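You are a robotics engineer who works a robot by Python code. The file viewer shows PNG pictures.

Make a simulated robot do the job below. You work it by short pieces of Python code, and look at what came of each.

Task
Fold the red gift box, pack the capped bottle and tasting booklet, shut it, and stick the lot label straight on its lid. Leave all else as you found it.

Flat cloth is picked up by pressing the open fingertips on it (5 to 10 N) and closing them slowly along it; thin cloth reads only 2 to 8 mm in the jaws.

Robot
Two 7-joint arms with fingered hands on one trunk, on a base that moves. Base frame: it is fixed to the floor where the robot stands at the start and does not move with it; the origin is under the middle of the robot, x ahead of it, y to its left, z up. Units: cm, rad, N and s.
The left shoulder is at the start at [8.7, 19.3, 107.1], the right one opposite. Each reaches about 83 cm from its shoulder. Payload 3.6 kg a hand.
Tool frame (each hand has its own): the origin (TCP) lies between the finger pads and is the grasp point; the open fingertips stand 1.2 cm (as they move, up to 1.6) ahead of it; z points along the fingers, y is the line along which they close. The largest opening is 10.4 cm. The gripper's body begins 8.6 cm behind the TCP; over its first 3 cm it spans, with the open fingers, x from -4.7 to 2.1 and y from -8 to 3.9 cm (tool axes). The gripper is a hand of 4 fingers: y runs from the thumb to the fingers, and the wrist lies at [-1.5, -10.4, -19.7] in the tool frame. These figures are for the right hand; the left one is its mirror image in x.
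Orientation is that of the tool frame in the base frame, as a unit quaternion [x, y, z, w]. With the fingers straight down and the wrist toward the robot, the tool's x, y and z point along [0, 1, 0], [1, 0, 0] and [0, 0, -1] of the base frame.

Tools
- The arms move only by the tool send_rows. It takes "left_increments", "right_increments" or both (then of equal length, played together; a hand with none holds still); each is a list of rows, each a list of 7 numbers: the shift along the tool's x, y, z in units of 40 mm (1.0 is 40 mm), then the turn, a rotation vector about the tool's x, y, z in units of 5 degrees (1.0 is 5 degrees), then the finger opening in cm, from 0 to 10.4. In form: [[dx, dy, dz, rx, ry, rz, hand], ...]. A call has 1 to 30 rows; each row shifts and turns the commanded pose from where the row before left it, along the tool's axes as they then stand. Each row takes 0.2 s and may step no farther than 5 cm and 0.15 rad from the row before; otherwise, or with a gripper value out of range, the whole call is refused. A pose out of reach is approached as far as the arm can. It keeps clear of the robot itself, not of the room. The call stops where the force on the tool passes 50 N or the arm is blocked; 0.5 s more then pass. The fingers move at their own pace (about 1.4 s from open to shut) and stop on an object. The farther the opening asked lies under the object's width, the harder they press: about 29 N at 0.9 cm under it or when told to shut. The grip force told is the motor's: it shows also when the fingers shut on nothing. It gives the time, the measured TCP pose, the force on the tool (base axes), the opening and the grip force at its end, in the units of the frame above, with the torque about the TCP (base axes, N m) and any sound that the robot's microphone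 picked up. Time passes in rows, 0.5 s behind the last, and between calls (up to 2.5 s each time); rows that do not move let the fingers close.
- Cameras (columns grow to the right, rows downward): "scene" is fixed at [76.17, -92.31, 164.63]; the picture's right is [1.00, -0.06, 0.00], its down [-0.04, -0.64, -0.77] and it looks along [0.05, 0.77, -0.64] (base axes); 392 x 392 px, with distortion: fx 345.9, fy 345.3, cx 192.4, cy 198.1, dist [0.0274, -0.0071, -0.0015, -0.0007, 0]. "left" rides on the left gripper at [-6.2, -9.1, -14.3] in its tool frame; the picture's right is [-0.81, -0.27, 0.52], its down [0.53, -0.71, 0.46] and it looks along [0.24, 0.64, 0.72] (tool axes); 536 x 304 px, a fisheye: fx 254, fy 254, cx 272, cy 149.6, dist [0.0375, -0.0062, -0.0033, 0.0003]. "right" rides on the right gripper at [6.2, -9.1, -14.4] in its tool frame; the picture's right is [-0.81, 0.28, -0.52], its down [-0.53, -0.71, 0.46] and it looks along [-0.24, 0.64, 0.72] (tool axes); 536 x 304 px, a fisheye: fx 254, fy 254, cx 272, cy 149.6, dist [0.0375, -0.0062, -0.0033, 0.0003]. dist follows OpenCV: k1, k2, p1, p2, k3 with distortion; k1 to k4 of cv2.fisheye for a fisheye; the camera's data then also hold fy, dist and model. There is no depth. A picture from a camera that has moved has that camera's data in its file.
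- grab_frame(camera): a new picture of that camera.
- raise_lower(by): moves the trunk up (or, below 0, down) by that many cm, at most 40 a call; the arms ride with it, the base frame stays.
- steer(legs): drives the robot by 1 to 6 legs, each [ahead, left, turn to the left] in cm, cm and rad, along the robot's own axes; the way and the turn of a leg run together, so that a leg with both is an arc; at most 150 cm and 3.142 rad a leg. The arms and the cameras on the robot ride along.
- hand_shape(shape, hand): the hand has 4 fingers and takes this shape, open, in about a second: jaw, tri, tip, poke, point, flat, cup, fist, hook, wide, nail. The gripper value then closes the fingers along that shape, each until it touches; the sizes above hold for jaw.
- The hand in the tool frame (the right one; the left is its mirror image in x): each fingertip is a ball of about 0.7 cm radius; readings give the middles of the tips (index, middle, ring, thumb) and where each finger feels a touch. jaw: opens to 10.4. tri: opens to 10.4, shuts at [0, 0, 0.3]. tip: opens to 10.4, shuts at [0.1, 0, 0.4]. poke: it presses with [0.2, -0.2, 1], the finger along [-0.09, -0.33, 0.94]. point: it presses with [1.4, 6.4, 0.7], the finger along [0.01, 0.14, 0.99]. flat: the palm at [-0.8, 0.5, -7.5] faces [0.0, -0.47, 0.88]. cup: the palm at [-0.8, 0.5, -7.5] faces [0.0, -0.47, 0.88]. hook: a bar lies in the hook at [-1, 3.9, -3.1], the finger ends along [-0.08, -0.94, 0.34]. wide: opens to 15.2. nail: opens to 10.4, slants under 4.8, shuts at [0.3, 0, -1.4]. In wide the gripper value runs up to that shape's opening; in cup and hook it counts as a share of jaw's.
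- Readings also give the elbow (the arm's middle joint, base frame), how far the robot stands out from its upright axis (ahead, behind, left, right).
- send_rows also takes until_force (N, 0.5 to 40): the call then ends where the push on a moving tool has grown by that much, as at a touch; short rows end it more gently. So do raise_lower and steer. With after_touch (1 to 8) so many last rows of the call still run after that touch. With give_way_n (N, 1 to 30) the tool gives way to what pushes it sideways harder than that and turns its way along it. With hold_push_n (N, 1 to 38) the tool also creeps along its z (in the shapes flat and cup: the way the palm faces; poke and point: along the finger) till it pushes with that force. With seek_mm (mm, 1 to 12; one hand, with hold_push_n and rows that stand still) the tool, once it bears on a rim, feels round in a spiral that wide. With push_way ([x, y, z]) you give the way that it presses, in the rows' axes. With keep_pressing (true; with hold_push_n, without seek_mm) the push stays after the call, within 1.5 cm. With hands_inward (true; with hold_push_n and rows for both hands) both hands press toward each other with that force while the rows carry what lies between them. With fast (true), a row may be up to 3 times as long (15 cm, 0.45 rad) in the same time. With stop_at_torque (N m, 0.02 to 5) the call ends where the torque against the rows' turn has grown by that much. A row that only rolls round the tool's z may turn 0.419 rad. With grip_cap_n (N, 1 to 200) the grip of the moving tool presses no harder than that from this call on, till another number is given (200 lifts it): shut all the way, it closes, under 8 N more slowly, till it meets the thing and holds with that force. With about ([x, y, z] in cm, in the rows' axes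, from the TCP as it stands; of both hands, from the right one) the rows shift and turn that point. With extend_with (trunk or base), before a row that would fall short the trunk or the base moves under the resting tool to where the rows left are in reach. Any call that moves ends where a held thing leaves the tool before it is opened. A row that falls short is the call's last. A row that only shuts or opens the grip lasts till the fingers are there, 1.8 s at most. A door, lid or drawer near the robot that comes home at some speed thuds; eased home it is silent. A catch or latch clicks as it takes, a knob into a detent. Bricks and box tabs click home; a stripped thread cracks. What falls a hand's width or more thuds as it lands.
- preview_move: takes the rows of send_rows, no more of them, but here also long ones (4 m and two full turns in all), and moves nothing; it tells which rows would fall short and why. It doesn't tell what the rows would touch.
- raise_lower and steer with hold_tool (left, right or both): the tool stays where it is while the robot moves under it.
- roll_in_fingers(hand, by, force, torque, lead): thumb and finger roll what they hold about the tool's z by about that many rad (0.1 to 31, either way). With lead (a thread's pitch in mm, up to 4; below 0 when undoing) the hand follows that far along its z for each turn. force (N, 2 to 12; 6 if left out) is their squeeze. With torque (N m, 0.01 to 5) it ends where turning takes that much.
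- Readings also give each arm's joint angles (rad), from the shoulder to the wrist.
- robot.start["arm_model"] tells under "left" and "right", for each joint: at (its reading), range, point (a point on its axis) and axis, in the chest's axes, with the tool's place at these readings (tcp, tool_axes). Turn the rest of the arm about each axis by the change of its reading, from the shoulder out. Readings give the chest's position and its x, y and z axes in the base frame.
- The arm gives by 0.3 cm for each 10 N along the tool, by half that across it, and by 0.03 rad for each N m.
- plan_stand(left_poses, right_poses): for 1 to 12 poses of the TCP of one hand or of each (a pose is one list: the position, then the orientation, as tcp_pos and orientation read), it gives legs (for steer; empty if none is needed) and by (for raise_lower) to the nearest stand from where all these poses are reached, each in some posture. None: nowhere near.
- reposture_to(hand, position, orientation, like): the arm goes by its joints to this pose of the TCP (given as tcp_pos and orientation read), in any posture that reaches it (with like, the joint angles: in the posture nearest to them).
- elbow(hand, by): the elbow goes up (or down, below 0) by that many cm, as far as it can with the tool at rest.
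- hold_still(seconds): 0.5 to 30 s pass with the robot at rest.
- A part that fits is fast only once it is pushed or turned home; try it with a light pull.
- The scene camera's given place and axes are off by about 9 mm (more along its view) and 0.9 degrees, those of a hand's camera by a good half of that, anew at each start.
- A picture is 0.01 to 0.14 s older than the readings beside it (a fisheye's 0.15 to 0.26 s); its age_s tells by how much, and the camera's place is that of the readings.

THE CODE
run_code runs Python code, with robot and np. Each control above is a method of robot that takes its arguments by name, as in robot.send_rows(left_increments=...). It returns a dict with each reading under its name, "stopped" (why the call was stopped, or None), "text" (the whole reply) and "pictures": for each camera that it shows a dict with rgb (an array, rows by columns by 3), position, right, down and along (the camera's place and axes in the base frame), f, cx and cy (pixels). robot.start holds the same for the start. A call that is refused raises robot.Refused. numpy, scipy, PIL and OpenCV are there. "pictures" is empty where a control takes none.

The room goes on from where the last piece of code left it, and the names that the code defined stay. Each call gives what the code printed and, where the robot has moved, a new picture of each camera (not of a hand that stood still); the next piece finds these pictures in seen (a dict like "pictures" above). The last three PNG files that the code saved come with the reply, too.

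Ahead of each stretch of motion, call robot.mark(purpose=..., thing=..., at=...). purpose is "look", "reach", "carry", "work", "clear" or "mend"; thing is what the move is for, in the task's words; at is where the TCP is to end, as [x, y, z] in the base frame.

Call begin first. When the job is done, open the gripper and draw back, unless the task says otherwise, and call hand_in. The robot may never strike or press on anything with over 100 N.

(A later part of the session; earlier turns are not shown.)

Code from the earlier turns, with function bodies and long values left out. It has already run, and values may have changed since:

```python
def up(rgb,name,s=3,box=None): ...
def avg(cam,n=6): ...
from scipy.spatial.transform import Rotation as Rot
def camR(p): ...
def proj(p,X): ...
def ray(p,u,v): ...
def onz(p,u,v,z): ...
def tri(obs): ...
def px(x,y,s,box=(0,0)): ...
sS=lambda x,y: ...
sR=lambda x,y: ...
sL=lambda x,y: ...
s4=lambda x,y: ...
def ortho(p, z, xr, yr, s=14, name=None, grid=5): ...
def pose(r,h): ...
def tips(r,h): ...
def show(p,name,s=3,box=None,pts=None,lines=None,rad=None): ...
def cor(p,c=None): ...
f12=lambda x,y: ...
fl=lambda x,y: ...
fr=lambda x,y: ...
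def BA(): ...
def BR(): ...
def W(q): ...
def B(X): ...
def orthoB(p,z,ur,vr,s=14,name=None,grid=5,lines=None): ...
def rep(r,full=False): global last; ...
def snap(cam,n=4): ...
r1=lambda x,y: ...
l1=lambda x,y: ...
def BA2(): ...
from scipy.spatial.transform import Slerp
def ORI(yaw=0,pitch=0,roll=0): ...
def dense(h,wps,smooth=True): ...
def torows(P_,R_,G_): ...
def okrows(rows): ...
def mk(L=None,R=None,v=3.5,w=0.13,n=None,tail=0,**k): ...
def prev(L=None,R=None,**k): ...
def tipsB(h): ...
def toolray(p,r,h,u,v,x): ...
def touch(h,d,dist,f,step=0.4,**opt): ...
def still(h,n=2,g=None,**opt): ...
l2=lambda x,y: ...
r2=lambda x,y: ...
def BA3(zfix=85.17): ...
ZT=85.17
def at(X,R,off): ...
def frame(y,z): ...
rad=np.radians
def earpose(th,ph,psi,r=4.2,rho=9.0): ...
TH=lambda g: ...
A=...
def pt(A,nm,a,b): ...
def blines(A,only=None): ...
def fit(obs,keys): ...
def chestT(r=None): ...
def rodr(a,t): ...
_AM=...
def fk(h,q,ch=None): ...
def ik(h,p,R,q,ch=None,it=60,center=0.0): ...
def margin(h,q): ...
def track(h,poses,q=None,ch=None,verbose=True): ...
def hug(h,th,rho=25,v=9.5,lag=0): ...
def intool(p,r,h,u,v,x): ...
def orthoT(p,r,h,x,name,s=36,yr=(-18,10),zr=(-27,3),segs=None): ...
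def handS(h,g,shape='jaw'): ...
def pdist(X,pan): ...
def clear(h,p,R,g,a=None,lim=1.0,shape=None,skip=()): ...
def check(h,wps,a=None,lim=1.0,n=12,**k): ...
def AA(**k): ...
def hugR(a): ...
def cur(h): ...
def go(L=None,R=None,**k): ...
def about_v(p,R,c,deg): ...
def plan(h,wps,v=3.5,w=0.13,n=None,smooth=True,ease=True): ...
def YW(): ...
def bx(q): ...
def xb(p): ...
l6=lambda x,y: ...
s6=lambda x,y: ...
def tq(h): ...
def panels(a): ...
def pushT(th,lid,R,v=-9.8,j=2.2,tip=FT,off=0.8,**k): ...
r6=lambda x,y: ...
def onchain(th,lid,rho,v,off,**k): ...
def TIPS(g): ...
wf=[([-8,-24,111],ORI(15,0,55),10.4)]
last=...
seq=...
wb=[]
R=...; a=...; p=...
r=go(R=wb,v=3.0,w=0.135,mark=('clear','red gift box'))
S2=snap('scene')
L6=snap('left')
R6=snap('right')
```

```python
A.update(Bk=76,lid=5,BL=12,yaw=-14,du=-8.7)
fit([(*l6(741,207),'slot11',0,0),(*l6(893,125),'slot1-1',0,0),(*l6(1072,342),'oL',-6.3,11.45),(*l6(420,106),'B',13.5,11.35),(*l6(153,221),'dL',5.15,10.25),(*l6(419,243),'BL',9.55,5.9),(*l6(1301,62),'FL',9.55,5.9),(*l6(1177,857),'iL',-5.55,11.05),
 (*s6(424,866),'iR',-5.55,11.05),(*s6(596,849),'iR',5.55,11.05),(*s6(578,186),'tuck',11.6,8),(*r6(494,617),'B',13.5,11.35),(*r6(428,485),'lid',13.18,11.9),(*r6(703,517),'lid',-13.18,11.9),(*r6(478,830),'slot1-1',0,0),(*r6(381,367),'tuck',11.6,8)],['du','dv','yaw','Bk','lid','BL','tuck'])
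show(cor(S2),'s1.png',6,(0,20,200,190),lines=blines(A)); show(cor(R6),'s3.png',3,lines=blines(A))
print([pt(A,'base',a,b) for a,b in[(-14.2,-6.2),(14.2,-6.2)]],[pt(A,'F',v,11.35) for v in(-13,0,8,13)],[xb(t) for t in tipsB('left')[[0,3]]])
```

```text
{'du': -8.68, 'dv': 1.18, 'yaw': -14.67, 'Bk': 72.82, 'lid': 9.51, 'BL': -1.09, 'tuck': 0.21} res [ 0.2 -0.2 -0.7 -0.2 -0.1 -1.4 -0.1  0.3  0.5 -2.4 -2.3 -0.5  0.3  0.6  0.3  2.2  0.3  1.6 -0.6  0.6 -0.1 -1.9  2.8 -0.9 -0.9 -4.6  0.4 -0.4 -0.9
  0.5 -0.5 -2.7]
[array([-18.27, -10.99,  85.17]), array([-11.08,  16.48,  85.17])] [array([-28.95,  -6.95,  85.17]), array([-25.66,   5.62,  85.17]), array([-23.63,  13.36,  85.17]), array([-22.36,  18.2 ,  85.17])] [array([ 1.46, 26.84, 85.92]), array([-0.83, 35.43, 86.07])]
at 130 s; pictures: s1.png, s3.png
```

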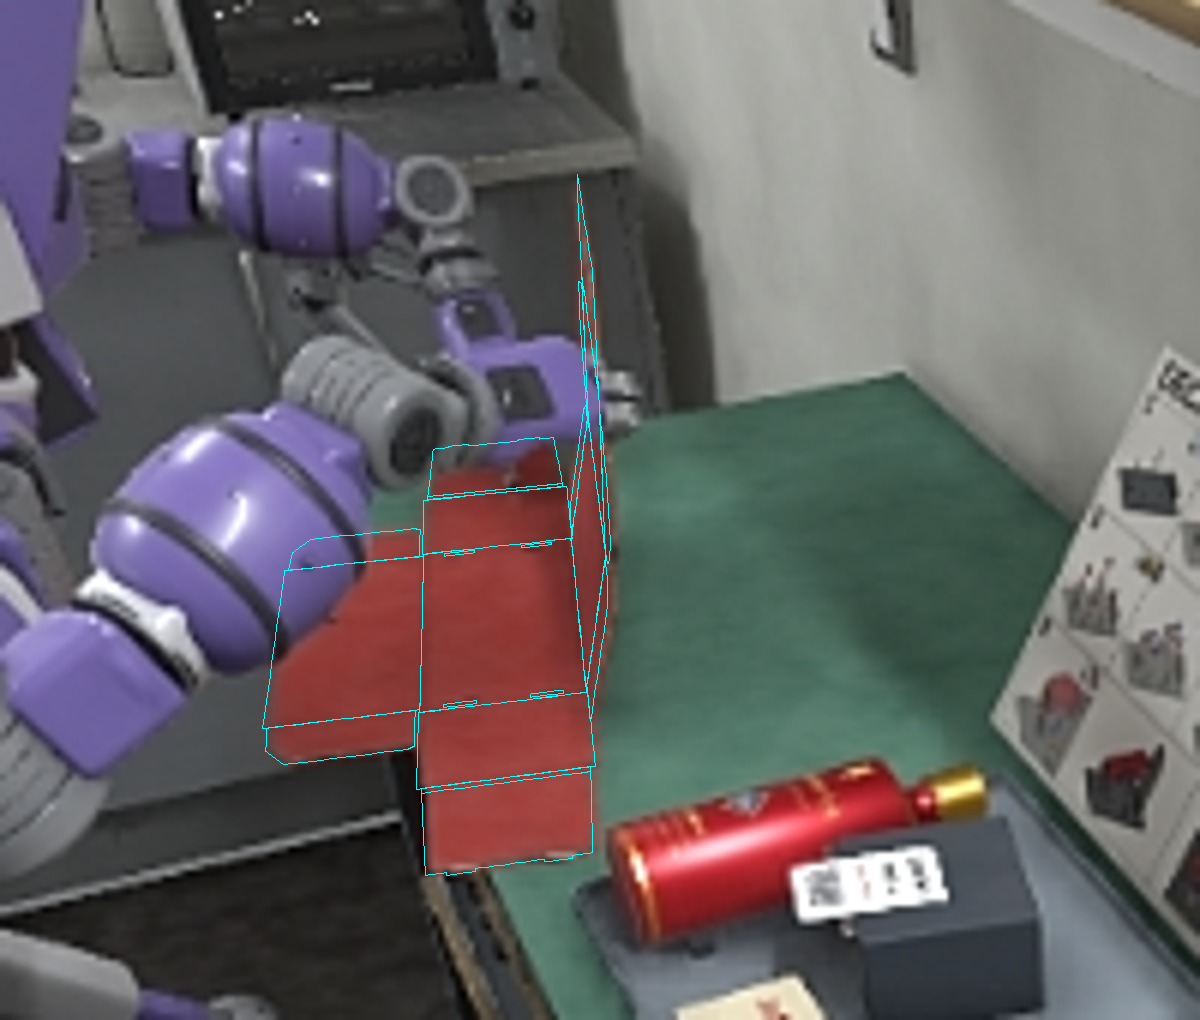

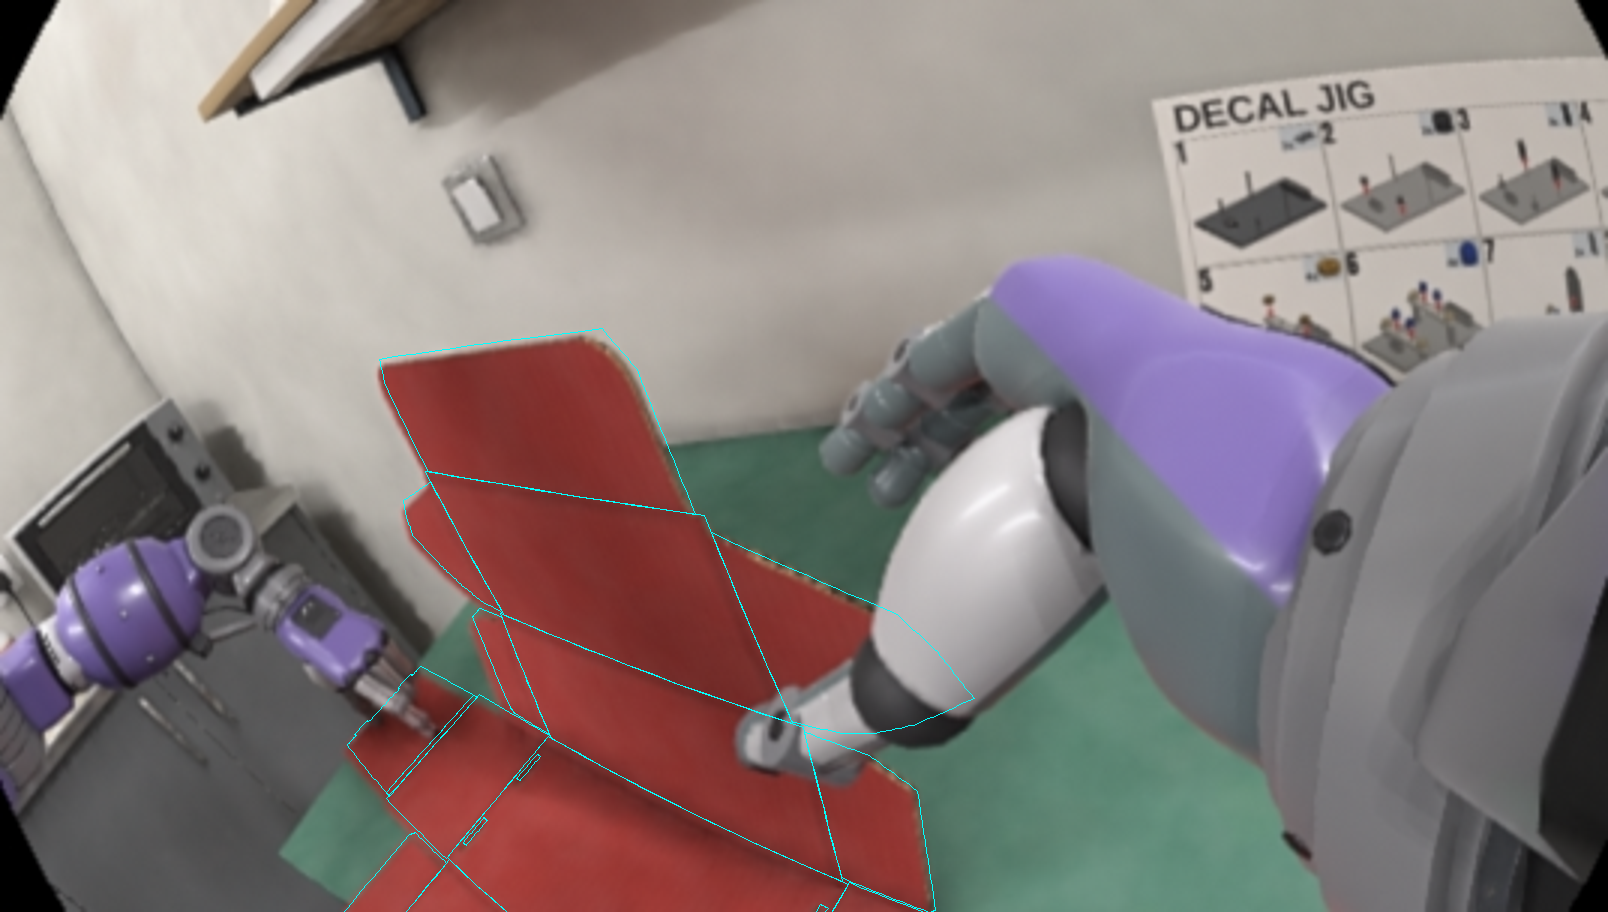

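```python
RT=np.array([-2.7,0.8,0.05])
def frontpush(th,pitch,yaw,rho=9.6,v=8.0,off=0.8):
    a=AA(F=th); o,x,y,_=panels(a)['F']; n=np.cross(x,y); R=YW()*ORI(yaw,pitch)
    return at(o+v*x+rho*y-off*n,R,RT),R,a
print(np.cross(*panels(A)['F'][1:3]))
pre=frontpush(0,78,38,rho=14.5,off=1.3); und=frontpush(0,78,38,rho=9.4,off=1.2)
wpre=[([-20,-14,104],ORI(20,35,30),4),([-29,4,93],ORI(25,65,8),1),(pre[0]+[-0.5,0,2.5],pre[1],0.3),(pre[0],pre[1],0.3)]
check('right',wpre+[und[:2]],n=14)
q=track('right',wpre,verbose=False); wF=[]
for th,pi,ya,rho in[(0,78,38,9.4),(20,74,36,9.4),(45,68,32,9.3),(70,62,28,9.2),(95,55,24,9.2),(115,47,22,9.2),(130,42,20,9.2)]:
    p,R,a=frontpush(th,pi,ya,rho); wF.append((p,R,0.3)); q=track('right',[(p,R)],q); print('   ',th,clear('right',p,R,.3,a))
prev(R=wpre+wF)
Rh=YW()*ORI(-90,0); ph=bx([-0.8,28.2,86.5]); print(ph,[clear('left',ph,Rh,10.4,AA(F=t),lim=2.5,skip=('iL','sL','oL')) for t in(60,100,135)])
prev(L=[(ph,Rh,10.4)])
```

```text
[ 0. -0.  1.]
0 [ -8.04 -23.1  110.85] err 0.0 mar 0.31 {}
1 [-11.74 -20.98 109.11] err 0.0 mar 0.09 {}
2 [-15.14 -18.63 107.31] err 6.4 mar 0.00 {}
3 [-18.12 -16.06 105.44] err 17.9 mar 0.00 {}
4 [-20.58 -13.28 103.51] err 26.3 mar 0.00 {}
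5 [-22.96 -10.17 101.49] err 30.7 mar 0.00 {}
6 [-25.25  -6.77  99.39] err 34.3 mar 0.00 {}
7 [-27.19  -3.18  97.25] err 32.7 mar 0.00 {}
8 [-28.53   0.5   95.08] err 34.7 mar 0.00 {}
9 [-29.     4.17  92.9 ] err 38.5 mar 0.00 {}
10 [-28.94   8.75  90.9 ] err 44.6 mar 0.00 {}
11 [-28.79  13.54  88.9 ] err 51.7 mar 0.00 {}
12 [-28.53  16.4   86.4 ] err 56.2 mar 0.00 {}
13 [-27.66  16.52  83.1 ] err 57.8 mar 0.00 {}
14 [-23.01  15.26  83.2 ] err 59.0 mar 0.00 {'F:middletip': -0.8, 'F:ringtip': -0.7, 'F:indextip': -0.1, 'F:ring': 0.4}
right [-23.01  15.26  83.6 ] err 0.00 margin 0.58 [ 0.27  0.18 -1.24  1.93  0.81  0.84 -1.28] elbow [-51.81 -21.9   77.71] wrist [-42.12   5.38  77.48]
    0 {'F:ringtip': -0.7, 'F:middletip': -0.6, 'F:indextip': -0.3, 'F:ring': 0.8}
right [-22.69  15.21  86.88] err 0.00 margin 0.44 [ 0.15  0.11 -1.19  2.07  0.88  0.69 -1.46] elbow [-55.22 -19.9   78.83] wrist [-42.48   5.87  82.27]
    20 {'F:ringtip': -0.6, 'F:middletip': -0.6, 'F:indextip': 0.3, 'F:ring': 0.4}
right [-20.69  14.77  90.46] err 0.00 margin 0.31 [ 0.   -0.04 -1.13  2.2   1.04  0.51 -1.78] elbow [-59.07 -15.13  81.12] wrist [-41.43   6.72  88.15]
    45 {'F:ringtip': -0.5, 'F:middletip': -0.0, 'F:ring': 0.4, 'F:indextip': 1.0}
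right [-17.45  14.    92.86] err 0.00 margin 0.20 [-0.04 -0.2  -1.12  2.27  1.41  0.48 -2.26] elbow [-59.36 -10.2   82.57] wrist [-38.82   7.4   92.89]
    70 {'F:ringtip': -0.1, 'F:middletip': 0.5, 'F:ring': 0.9}
right [-13.58  13.07  93.78] err 0.00 margin 0.23 [ 0.63 -0.12 -1.3   2.28  1.88  1.26 -2.45] elbow [-40.94 -12.63  77.04] wrist [-35.19   8.    96.52]
    95 {'F:ringtip': -0.0, 'F:middletip': 0.4}
right [-10.51  12.29  93.3 ] err 0.00 margin 0.24 [ 0.85 -0.15 -1.25  2.27  2.12  1.53 -2.48] elbow [-34.14 -12.03  78.39] wrist [-31.69   8.05  99.1 ]
    115 {'F:ringtip': 0.0, 'F:middletip': 0.2, 'F:indextip': 0.8}
right [-8.4  11.77 92.23] err 0.00 margin 0.24 [ 0.9  -0.16 -1.18  2.23  2.22  1.6  -2.48] elbow [-32.38 -11.55  79.1 ] wrist [-29.13   8.33  99.89]
    130 {'F:ringtip': 0.1, 'F:middletip': 0.1, 'F:indextip': 0.5, 'F:thumbtip': 0.7}
26 rows: right hand would fall short: row 3, 4, 5, 6, 7, 8, 9, 10, 11, 12, 13, 14, 15, 16, 17, 18 (row 3: joint 4 at its end (1 is at the shoulder); short by 1.6 cm and 0.052 rad; another posture of the arm reaches the last pose; with extend_with the robot looks for a place from which the rows are in reach)
right fingertips at the last pose, as now bent (base frame): [[31.2, 79.0, 95.2], [31.5, 77.2, 94.8], [32.2, 75.8, 95.2], [25.8, 75.1, 89.5]]
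[-2.31 28.66 86.5 ] [{'table:indextip': 0.5}, {'table:indextip': 0.5}, {'table:indextip': 0.5}]
4 rows: every row is in reach
left fingertips at the last pose, as now bent (base frame): [[27.2, 89.8, 85.2], [27.1, 94.8, 90.4], [28.7, 95.4, 91.2], [25.5, 98.7, 85.3]]
at 130 s; pictures: scene
```

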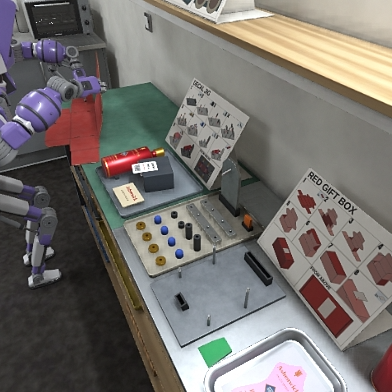

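```python
import inspect
S7=snap('scene'); L7=snap('left'); R7=snap('right')
show(cor(S7),'s7.png',s=4,box=(0,20,260,260),lines=blines(A))
show(cor(L7),'l7.png',s=2,lines=blines(A))
show(cor(R7),'r7.png',s=2,lines=blines(A))
```

```text
at 130 s; pictures: s7.png, l7.png, r7.png
```

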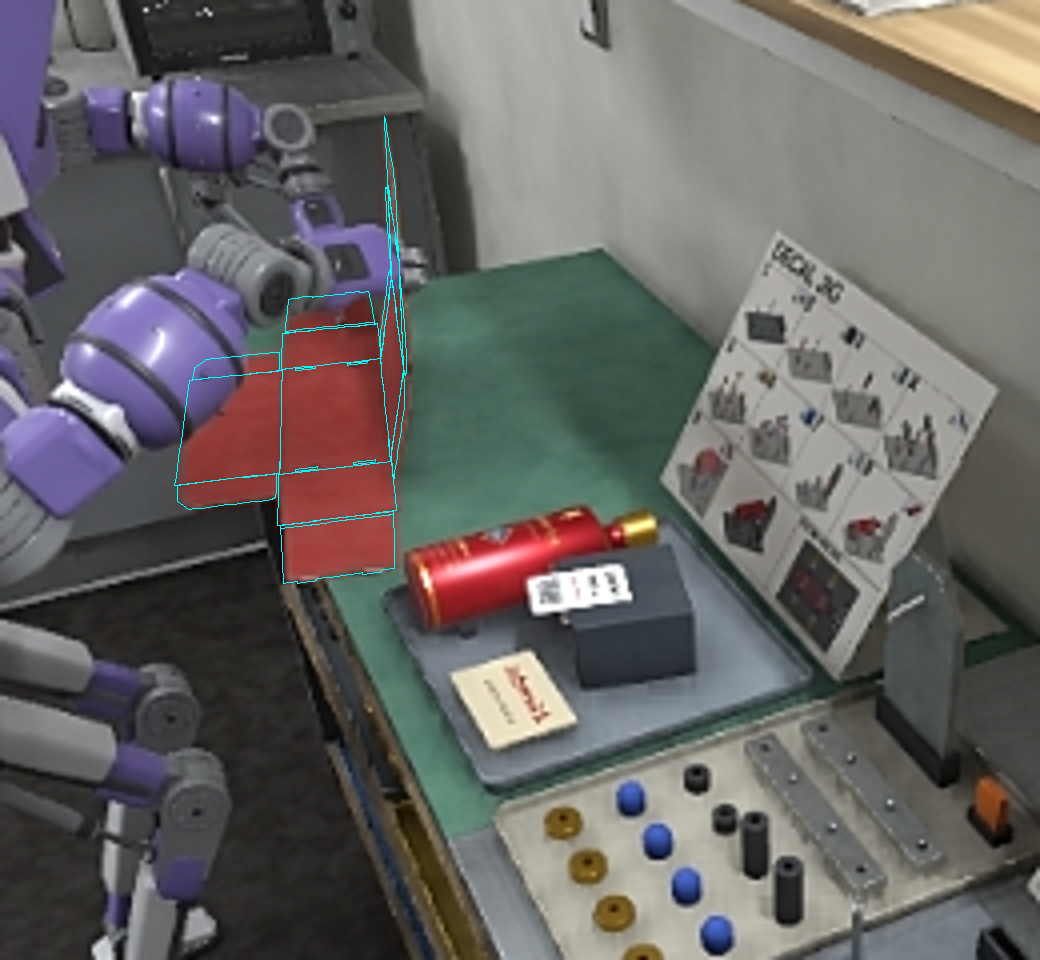

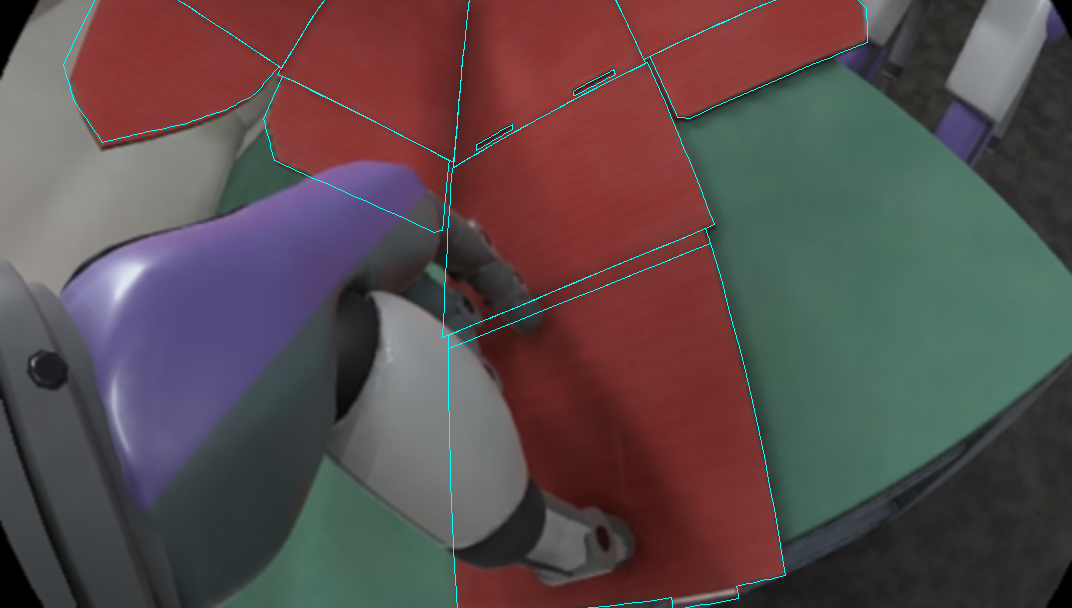

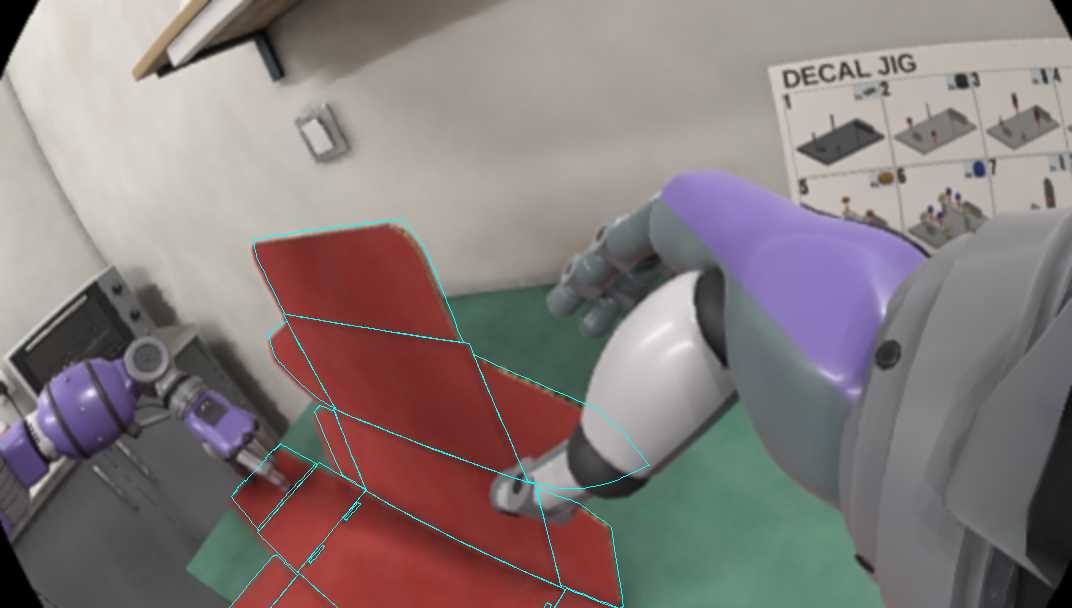

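```python
print(_AM['left'][5].T); print(_AM['right'][5].T)
for h in('left','right'):
    J=fk(h,np.array(last[h+'_joint angles']))[2]; print(h,J)
def chS(du=0,dv=0,dyaw=0,dz=0):
    cp,cR=chestT(); x,y,_=last['robot x, y, heading']; c=np.array([x,y,0]); Q=Rot.from_euler('z',dyaw,degrees=True).as_matrix()
    return c+Q@(cp-c)+BR().apply([du,dv,dz]),Q@cR
def YWa(a): return Rot.from_euler('z',a['yaw'],degrees=True)
def bxa(a,q): return np.array([a['du'],a['dv'],ZT])+YWa(a).apply(np.array(q,float))
def wallpinch(a,th,lead=0,phi=30,rho=7.0,v=-3.5):
    "right hand pinching the front wall (angle th); lead: hand turned ahead of the wall; phi: lean to the right"
    t=rad(th); X=np.array([-6.2-rho*np.cos(t),v,rho*np.sin(t)])
    R=YWa(a)*ORI(0,90-th-lead)*Rot.from_euler('y',phi,degrees=True)
    return bxa(a,X),R
p,R=wallpinch(A,0,15); print(p,R.as_matrix().T, 'wrist',p+R.apply([-1.5,-10.4,-19.7]))
AT=AA(du=-4,dv=4,yaw=30)
for s in(10,15,20):
  for phi in(20,35,50):
    print('--- back',s,'phi',phi); ch=chS(-s,0)
    q=np.array(last['right_joint angles']); out=[]
    p0,R0=cur('right'); p0=p0+[-s,0,0]; p1,R1=wallpinch(A,0,15,phi)
    seq=[(p0+(p1-p0)*t,Slerp([0,1],Rot.concatenate([R0,R1]))(t)) for t in np.linspace(0.2,1,5)]
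    seq+=[wallpinch(A,30,20,phi),wallpinch(A,60,20,phi),wallpinch(AA(du=-6,yaw=0),90,20,phi),wallpinch(AA(du=-5,yaw=15),128,-15,phi),wallpinch(AT,90,-10,phi),wallpinch(AT,75,0,phi)]
    for p,R in seq:
        q,e=ik('right',p,R,q,ch,center=.15); out.append('%.1f/%.2f'%(e,margin('right',q)))
    print(out,q)
```

```text
[[-1.15 -0.4  -2.57  0.03 -2.86 -2.01 -3.  ]
 [ 2.97  2.57  2.57  2.51  2.86  2.01  3.  ]]
[[-1.15 -0.4  -2.57  0.03 -2.86 -2.01 -3.  ]
 [ 2.97  2.57  2.57  2.51  2.86  2.01  3.  ]]
left [[-42.55  12.48 107.63]
 [-42.49  19.28 107.63]
 [-38.65  27.74 108.76]
 [-27.05  46.36 110.84]
 [-17.46  46.67 109.63]
 [  1.09  41.45 106.14]
 [  1.09  38.16 101.74]]
right [[-42.79 -12.44 107.62]
 [-42.85 -19.24 107.61]
 [-44.36 -28.48 107.57]
 [-45.25 -50.47 108.66]
 [-36.51 -48.8  112.45]
 [-20.43 -39.75 119.03]
 [-16.64 -36.29 117.08]]
[-22.34   1.13  85.17] [[-0.25  0.96  0.13]
 [ 0.25 -0.07  0.97]
 [ 0.94  0.27 -0.22]] wrist [-43.    -4.98  79.35]
--- back 10 phi 20
['3.1/0.00', '21.4/0.00', '17.7/0.00', '1.1/0.00', '0.0/0.38', '1.3/0.00', '0.1/0.00', '0.0/0.40', '0.0/0.60', '0.0/0.53', '0.0/0.41'] [ 1.72  0.86 -1.07  2.1   1.12 -0.92  0.74]
--- back 10 phi 35
['1.6/0.00', '16.1/0.00', '14.9/0.00', '1.1/0.00', '0.0/0.33', '4.4/0.00', '4.2/0.00', '0.0/0.47', '0.0/0.68', '0.0/0.64', '0.0/0.54'] [ 1.53  0.85 -0.88  1.97  1.43 -0.83  0.49]
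--- back 10 phi 50
['0.0/0.00', '11.1/0.00', '9.8/0.00', '0.0/0.03', '0.0/0.35', '3.0/0.00', '6.7/0.00', '0.0/0.41', '0.0/0.76', '0.0/0.77', '0.0/0.68'] [ 1.27  0.68 -0.55  1.83  1.64 -0.97  0.26]
--- back 15 phi 20
['1.5/0.00', '15.8/0.00', '12.6/0.00', '0.0/0.04', '0.0/0.45', '0.0/0.06', '0.0/0.01', '0.0/0.46', '0.0/0.59', '0.0/0.76', '0.0/0.63'] [ 1.73  0.76 -1.04  1.89  1.2  -0.91  0.57]
--- back 15 phi 35
['0.0/0.00', '11.7/0.00', '9.8/0.00', '0.0/0.05', '0.0/0.41', '0.0/0.02', '0.0/0.06', '0.0/0.62', '0.0/0.66', '0.0/0.88', '0.0/0.76'] [ 1.55  0.71 -0.82  1.75  1.48 -0.9   0.33]
--- back 15 phi 50
['0.0/0.03', '7.3/0.00', '5.1/0.00', '0.0/0.12', '0.0/0.44', '0.0/0.05', '0.0/0.03', '0.0/0.62', '0.0/0.73', '0.0/0.94', '0.0/0.92'] [ 1.37  0.56 -0.54  1.59  1.65 -1.05  0.14]
--- back 20 phi 20
['0.0/0.00', '11.0/0.00', '7.5/0.00', '0.0/0.13', '0.0/0.54', '0.0/0.19', '0.0/0.09', '0.0/0.47', '0.0/0.56', '0.0/0.96', '0.0/0.86'] [ 1.74  0.64 -0.98  1.65  1.26 -0.94  0.39]
--- back 20 phi 35
['0.0/0.03', '7.5/0.00', '4.7/0.00', '0.0/0.15', '0.0/0.51', '0.0/0.15', '0.0/0.23', '0.0/0.64', '0.0/0.62', '0.0/0.91', '0.0/0.97'] [ 1.59  0.57 -0.76  1.5   1.51 -0.98  0.17]
--- back 20 phi 50
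['0.0/0.06', '3.5/0.00', '0.2/0.00', '0.0/0.22', '0.0/0.56', '0.0/0.19', '0.0/0.20', '0.0/0.82', '0.0/0.69', '0.0/0.81', '0.0/0.84'] [ 1.48  0.44 -0.53  1.32  1.66 -1.13  0.  ]
at 130 s; pictures: none, as the robot has not moved
```

```python
def hugL(pd): # z=-V pitched down by pd, y=+U
    return frame([1,0,0],[0,-np.cos(rad(pd)),-np.sin(rad(pd))])
def hugRt(pd): return frame([1,0,0],[0,np.cos(rad(pd)),-np.sin(rad(pd))])
def leftseq(a):
    Y=YWa(a)
    return [(bxa(a,[0.6,27,8]),Y*hugL(25)),(bxa(a,[0.6,19,5.5]),Y*hugL(20)),(bxa(a,[0,11,5]),Y*hugL(20)),(bxa(a,[0,27,7]),Y*ORI(-80,50,20)),(bxa(a,[0,40,2]),Y*ORI(-90,55)),(bxa(a,[0,36.5,-1.5]),Y*ORI(-90,55)),(bxa(a,[0,31,11]),Y*ORI(-90,55)),(bxa(a,[0,22,17]),Y*ORI(-90,45)),(bxa(a,[0,12,17]),Y*ORI(-90,30)),(bxa(a,[0,10,12]),Y*ORI(-90,20)),(bxa(a,[0,13.8,6]),Y*ORI(-90,0))]
rng=np.random.default_rng(0)
def sols(h,p,R,ch,n=14):
    rg=_AM[h][5]; out=[]
    for i in range(n):
        q,e=ik(h,p,R,rg[:,0]+(rg[:,1]-rg[:,0])*rng.uniform(.15,.85,7),ch,center=.15,it=70)
        if e<.15 and not any(np.abs(q-o).max()<.8 for o in out): out.append(q)
    return out
def runseq(h,seq,q,ch,sub=3):
    out=[]; pp=None
    for p,R in seq:
        worst=(0,9)
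        for t in (np.linspace(0,1,sub+1)[1:] if pp is not None else [1]):
            P_,R_=(p,R) if pp is None else (pp[0]+(p-pp[0])*t,Slerp([0,1],Rot.concatenate([pp[1],R]))(t))
            q,e=ik(h,P_,R_,q,ch,center=.15,it=30); worst=(max(worst[0],e),min(worst[1],margin(h,q)))
        out.append('%.1f/%.2f'%worst); pp=(p,R)
    return out,q
for (s,dv) in((20,0),(20,10)):
  for a in(AA(du=-4,dv=4,yaw=30),AA(du=-5,dv=3,yaw=20)):
    ch=chS(-s,dv); seq=leftseq(a); print('--- back',s,'left',dv,a['yaw'])
    for q in sols('left',*seq[0],ch):
        o,q2=runseq('left',seq,q,ch); print(q,o,q2)
```

```text
--- back 20 left 0 30
[ 0.26  2.01 -0.24  2.13  2.17  0.41  0.89] ['0.0/0.38', '0.0/0.39', '0.0/0.23', '0.0/0.45', '0.0/0.55', '0.0/0.43', '0.0/0.67', '0.0/0.54', '0.0/0.25', '0.0/0.17', '0.0/0.09'] [-0.37  2.48  0.68  1.48 -0.5   0.68  2.28]
[ 0.55  0.79  0.32  2.13 -2.06  0.91 -1.97] ['0.0/0.38', '0.0/0.39', '0.0/0.29', '0.0/0.01', '0.0/0.00', '0.0/0.04', '1.9/0.00', '3.6/0.00', '0.0/0.00', '3.2/0.00', '17.9/0.00'] [ 2.97  0.48 -2.57  1.54 -2.86 -0.66 -1.3 ]
[ 2.55 -0.18  2.21  2.13 -0.7  -1.77 -1.11] ['0.0/0.22', '0.0/0.05', '1.6/0.00', '0.9/0.00', '1.7/0.00', '2.9/0.00', '0.4/0.00', '0.0/0.00', '0.0/0.03', '1.0/0.00', '1.6/0.00'] [ 2.65 -0.4   2.24  1.48 -1.45 -1.44 -2.  ]
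[-0.13  1.48  0.5   2.13  0.69 -0.26  2.05] ['0.0/0.38', '0.0/0.39', '0.0/0.44', '0.0/0.50', '0.0/0.68', '0.0/0.71', '0.0/0.85', '0.0/0.84', '0.0/0.57', '0.0/0.48', '0.0/0.33'] [ 2.21  0.85 -1.54  1.48 -1.27  1.05  2.67]
[ 1.71  1.61 -1.39  2.13 -2.75  0.21 -0.74] ['0.0/0.13', '1.4/0.00', '0.0/0.29', '0.0/0.01', '0.0/0.00', '0.0/0.04', '1.9/0.00', '3.6/0.00', '0.0/0.00', '3.2/0.00', '17.9/0.00'] [ 2.97  0.48 -2.57  1.54 -2.86 -0.66 -1.3 ]
[ 0.2   2.14 -0.26  2.13 -1.05 -0.53 -2.09] ['0.0/0.38', '0.0/0.34', '0.0/0.18', '0.0/0.16', '0.0/0.35', '0.0/0.46', '0.0/0.53', '0.0/0.33', '0.0/0.07', '0.8/0.00', '5.8/0.00'] [-0.22  2.57  0.27  1.49 -2.86 -0.63 -1.38]
[ 0.64  0.6   0.39  2.13  1.05 -1.1   1.05] ['0.0/0.38', '0.0/0.39', '0.0/0.44', '0.0/0.50', '0.0/0.68', '0.0/0.71', '0.0/0.85', '0.0/0.84', '0.0/0.57', '0.0/0.48', '0.0/0.33'] [ 2.21  0.85 -1.54  1.48 -1.27  1.05  2.67]
[ 1.6   1.61 -1.29  2.13  0.37 -0.21  2.42] ['0.0/0.38', '0.0/0.39', '0.0/0.44', '0.0/0.50', '0.0/0.69', '0.0/0.72', '0.0/0.86', '0.0/0.84', '0.0/0.56', '0.0/0.48', '0.0/0.33'] [ 2.21  0.85 -1.54  1.48 -1.27  1.05  2.67]
--- back 20 left 0 20
[ 1.39  1.48 -0.99  1.86 -1.02  0.23 -2.55] ['0.0/0.49', '0.0/0.64', '0.0/0.60', '0.3/0.00', '0.0/0.00', '0.0/0.21', '0.0/0.03', '0.2/0.00', '0.0/0.00', '1.2/0.00', '15.5/0.00'] [ 2.86  0.45 -2.57  1.35 -2.86 -0.85 -1.44]
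[ 2.5  -0.09  2.17  1.85 -0.81 -1.77 -1.05] ['0.0/0.23', '0.0/0.13', '0.3/0.00', '0.4/0.00', '5.9/0.00', '5.9/0.00', '4.3/0.00', '0.2/0.00', '0.0/0.01', '0.0/0.03', '0.8/0.00'] [ 2.5  -0.4   2.05  1.31 -1.38 -1.63 -2.03]
[ 0.83  0.63  0.32  1.85  1.28 -1.16  0.77] ['0.0/0.66', '0.0/0.64', '0.0/0.63', '0.0/0.66', '0.0/0.06', '0.0/0.09', '0.0/0.24', '0.0/0.43', '0.0/0.58', '0.0/0.65', '0.0/0.60'] [ 1.88  0.69 -0.97  1.31  1.65 -1.41 -0.68]
[ 1.51  1.48 -1.11  1.85  2.16 -0.23  0.56] ['0.0/0.66', '0.0/0.64', '0.0/0.63', '0.0/0.71', '0.0/0.21', '0.0/0.25', '0.0/0.47', '0.0/0.78', '0.0/0.83', '0.0/0.74', '0.0/0.60'] [ 2.18  0.77 -1.49  1.31 -1.16  1.17  2.4 ]
[-0.72  1.66  1.05  1.85  2.51 -0.16  0.26] ['0.0/0.35', '0.0/0.04', '0.0/0.28', '0.0/0.45', '0.0/0.03', '0.4/0.00', '0.0/0.25', '0.0/0.43', '0.0/0.22', '0.0/0.15', '0.0/0.09'] [-0.53  2.48  0.87  1.31 -0.54  0.88  2.11]
[ 0.72  0.98  0.1   1.85 -1.65  0.78 -2.28] ['0.0/0.66', '0.0/0.64', '0.0/0.62', '0.2/0.00', '0.0/0.00', '0.0/0.21', '0.0/0.03', '0.2/0.00', '0.0/0.00', '1.2/0.00', '15.5/0.00'] [ 2.86  0.45 -2.57  1.35 -2.86 -0.85 -1.44]
[ 2.83  1.44 -2.55  1.86 -0.19  0.14  3.  ] ['0.1/0.00', '0.0/0.27', '0.0/0.63', '0.0/0.71', '0.0/0.21', '0.0/0.25', '0.0/0.47', '0.0/0.78', '0.0/0.83', '0.0/0.74', '0.0/0.60'] [ 2.18  0.77 -1.49  1.31 -1.16  1.17  2.4 ]
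[ 2.61 -0.    2.3   1.85  2.21  1.65  1.99] ['0.0/0.27', '0.0/0.11', '0.0/0.00', '0.0/0.06', '5.5/0.00', '5.2/0.00', '4.3/0.00', '0.1/0.00', '0.0/0.07', '0.0/0.07', '0.0/0.00'] [ 2.54 -0.4   2.11  1.31  1.72  1.59  1.1 ]
[-0.03  1.84  0.19  1.85  0.84  0.19  2.07] ['0.0/0.66', '0.0/0.56', '0.0/0.28', '0.0/0.45', '0.0/0.03', '0.4/0.00', '0.0/0.25', '0.0/0.43', '0.0/0.22', '0.0/0.15', '0.0/0.09'] [-0.53  2.48  0.87  1.31 -0.54  0.88  2.11]
--- back 20 left 10 30
[-0.73  1.76  1.01  2.31  0.04 -0.58  2.83] ['0.0/0.18', '0.1/0.00', '0.1/0.00', '0.0/0.06', '7.9/0.00', '7.7/0.00', '10.6/0.00', '15.2/0.00', '21.9/0.00', '23.6/0.00', '23.6/0.00'] [-0.1   2.57  0.06  1.83 -1.76 -0.34  3.  ]
[ 0.7   0.85 -0.06  2.31 -2.48  0.91 -1.49] ['0.0/0.20', '0.0/0.18', '0.7/0.00', '0.0/0.23', '0.0/0.08', '0.0/0.09', '0.0/0.01', '0.3/0.00', '0.0/0.06', '0.6/0.00', '11.7/0.00'] [ 2.91  0.26 -2.57  1.53 -2.86 -0.52 -1.18]
[ 0.87  1.21 -0.41  2.31  0.47 -0.69  2.12] ['0.0/0.20', '0.0/0.24', '0.0/0.38', '0.0/0.42', '0.0/0.55', '0.0/0.85', '0.0/0.65', '0.0/0.62', '0.0/0.43', '0.0/0.35', '0.0/0.13'] [ 2.39  0.64 -1.82  1.5  -1.21  0.84  2.87]
[ 0.72  0.44  0.15  2.31  0.7  -1.19  1.25] ['0.0/0.20', '0.0/0.24', '0.0/0.38', '0.0/0.42', '0.0/0.55', '0.0/0.85', '0.0/0.65', '0.0/0.62', '0.0/0.43', '0.0/0.35', '0.0/0.14'] [ 2.4   0.64 -1.82  1.5  -1.21  0.84  2.87]
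--- back 20 left 10 20
[ 1.13  1.23 -0.62  2.06  0.97 -0.45  1.63] ['0.0/0.46', '0.0/0.47', '0.0/0.54', '0.0/0.60', '0.0/0.70', '0.0/0.73', '0.0/0.86', '0.0/0.94', '0.0/0.69', '0.0/0.59', '0.0/0.42'] [ 2.26  0.59 -1.64  1.33 -1.16  1.02  2.58]
[-0.14  2.18  0.19  2.06  2.18  0.43  0.95] ['0.0/0.39', '0.0/0.25', '0.0/0.07', '0.0/0.27', '0.0/0.42', '0.0/0.29', '0.0/0.43', '0.0/0.35', '0.0/0.08', '0.2/0.00', '2.3/0.00'] [-0.64  2.57  1.09  1.34 -0.79  0.82  2.42]
[ 0.9   0.32  0.25  2.06  0.93 -1.31  0.89] ['0.0/0.46', '0.0/0.47', '0.0/0.54', '0.0/0.60', '0.0/0.38', '0.0/0.39', '0.0/0.48', '0.0/0.63', '0.0/0.74', '0.0/0.77', '0.0/0.66'] [ 1.91  0.51 -1.02  1.33  1.55 -1.34 -0.49]
[ 1.    1.16 -0.44  2.06 -2.12  0.53 -1.62] ['0.0/0.45', '0.0/0.47', '0.0/0.28', '0.0/0.10', '0.0/0.05', '0.0/0.10', '0.0/0.05', '0.0/0.02', '0.0/0.08', '0.0/0.00', '10.1/0.00'] [ 2.82  0.25 -2.57  1.35 -2.86 -0.71 -1.32]
at 130 s; pictures: none, as the robot has not moved
```

```python
p,R=cur('left')
r=go(L=[(p+[0,0,2.0],R,7.5),(p+[-1,3,10],R,9)],mark=('clear','red gift box'))
robot.mark(purpose='reach',thing='red gift box',at=[round(float(x),1) for x in W(cur('right')[0]+[-20,0,0])])
r=rep(robot.steer(legs=[[-20,0,0]]),True)
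```

```text
t 131.7 stopped: None
left B [-1.37 34.33 95.39] z [ 0.    0.01 -1.  ] y [-0.01 -1.   -0.01] F [-0.2 -0.9 -0.1] w 9.11 g 0.2 q [-0.496, 1.969, 1.138, 1.379, 2.375, -1.508, -1.401]
right B [ -7.8  -23.04 110.83] z [ 0.12  0.83 -0.55] y [ 0.99 -0.05  0.15] F [ 0.21  0.45 -0.3 ] w 7.16 g 0.1 q [2.192, 1.721, -1.175, 2.199, 2.149, -0.74, 0.749]
  | left joints allow a turn about the tool's z of: [1.745, -4.189]
  | stops so far: 1, the hardest at 55 N
t 133.6 stopped: None
left B [-21.47  34.44  95.38] z [ 0.    0.01 -1.  ] y [-0.01 -1.   -0.01] F [-0.08 -0.4   0.4 ] w 9.11 g 0.0 q [-0.496, 1.97, 1.138, 1.379, 2.375, -1.506, -1.401]
right B [-27.85 -22.94 110.86] z [ 0.12  0.83 -0.55] y [ 0.99 -0.05  0.15] F [-0.28  0.57  0.1 ] w 7.16 g 0.1 q [2.192, 1.721, -1.175, 2.199, 2.149, -0.74, 0.747]
  | time_s: 133.6
  | left_tcp_pos: [6.72, 91.39, 95.38]
  | left_orientation: [0.977, 0.214, 0.0, -0.004]
  | left_force: [0.1, -0.4, 0.4]
  | left_torque: [0.03, -0.01, 0.0]
  | left_width: 9.11
  | left_grasp_force: 0.0
  | left_shape: nail
  | left_fingertips: [[0.09, 5.18, 0.44], [0.77, -0.4, -4.91], [2.5, -0.68, -5.58], [0.04, -5.35, 0.27]]
  | left_joint angles: [-0.496, 1.97, 1.138, 1.379, 2.375, -1.506, -1.401]
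  | left_elbow: [-23.34, 91.05, 113.39]
  | right_tcp_pos: [25.3, 36.72, 110.86]
  | right_orientation: [0.461, 0.751, 0.314, -0.354]
  | right_force: [-0.5, 0.4, 0.1]
  | right_torque: [-0.01, 0.01, -0.01]
  | right_width: 7.16
  | right_grasp_force: 0.1
  | right_shape: jaw
  | right_fingertips: [[0.59, 4.26, 0.33], [-1.1, 4.16, 0.47], [-2.72, 4.32, -0.01], [-0.05, -4.24, 0.32]]
  | right_joint angles: [2.192, 1.721, -1.175, 2.199, 2.149, -0.74, 0.747]
  | right_elbow: [3.21, -3.87, 108.77]
  | trunk travel left (down, up): [-30.5, 23.1]
  | robot x, y, heading: [-23.94, 39.53, 0.433]
  | stands out: [55.0, 28.3, 56.1, 57.1]
  | chest position: [-17.49, 42.42, 108.64]
  | chest axes: [[0.7543, 0.345, -0.5585], [-0.4159, 0.9094, 0.0], [0.5079, 0.2323, 0.8295]]
  | stops so far: 1, the hardest at 55 N
at 134 s; pictures: scene, right, left
```

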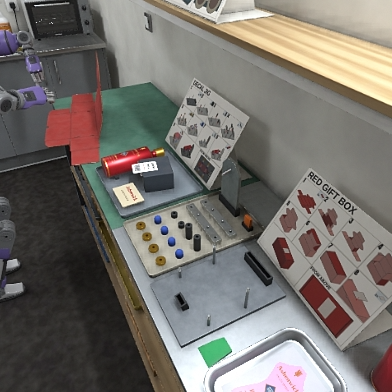

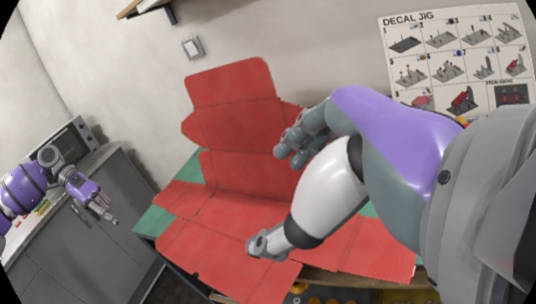

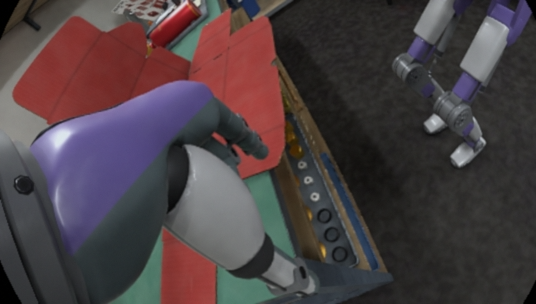

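```python
S8=snap('scene'); L8=snap('left'); R8=snap('right')
show(cor(S8),'s8.png',s=5,box=(0,30,200,260),lines=blines(A))
show(cor(L8),'l8.png',s=2.5,lines=blines(A))
show(cor(R8),'r8.png',s=2.5,lines=blines(A))
```

```text
at 134 s; pictures: s8.png, l8.png, r8.png
```

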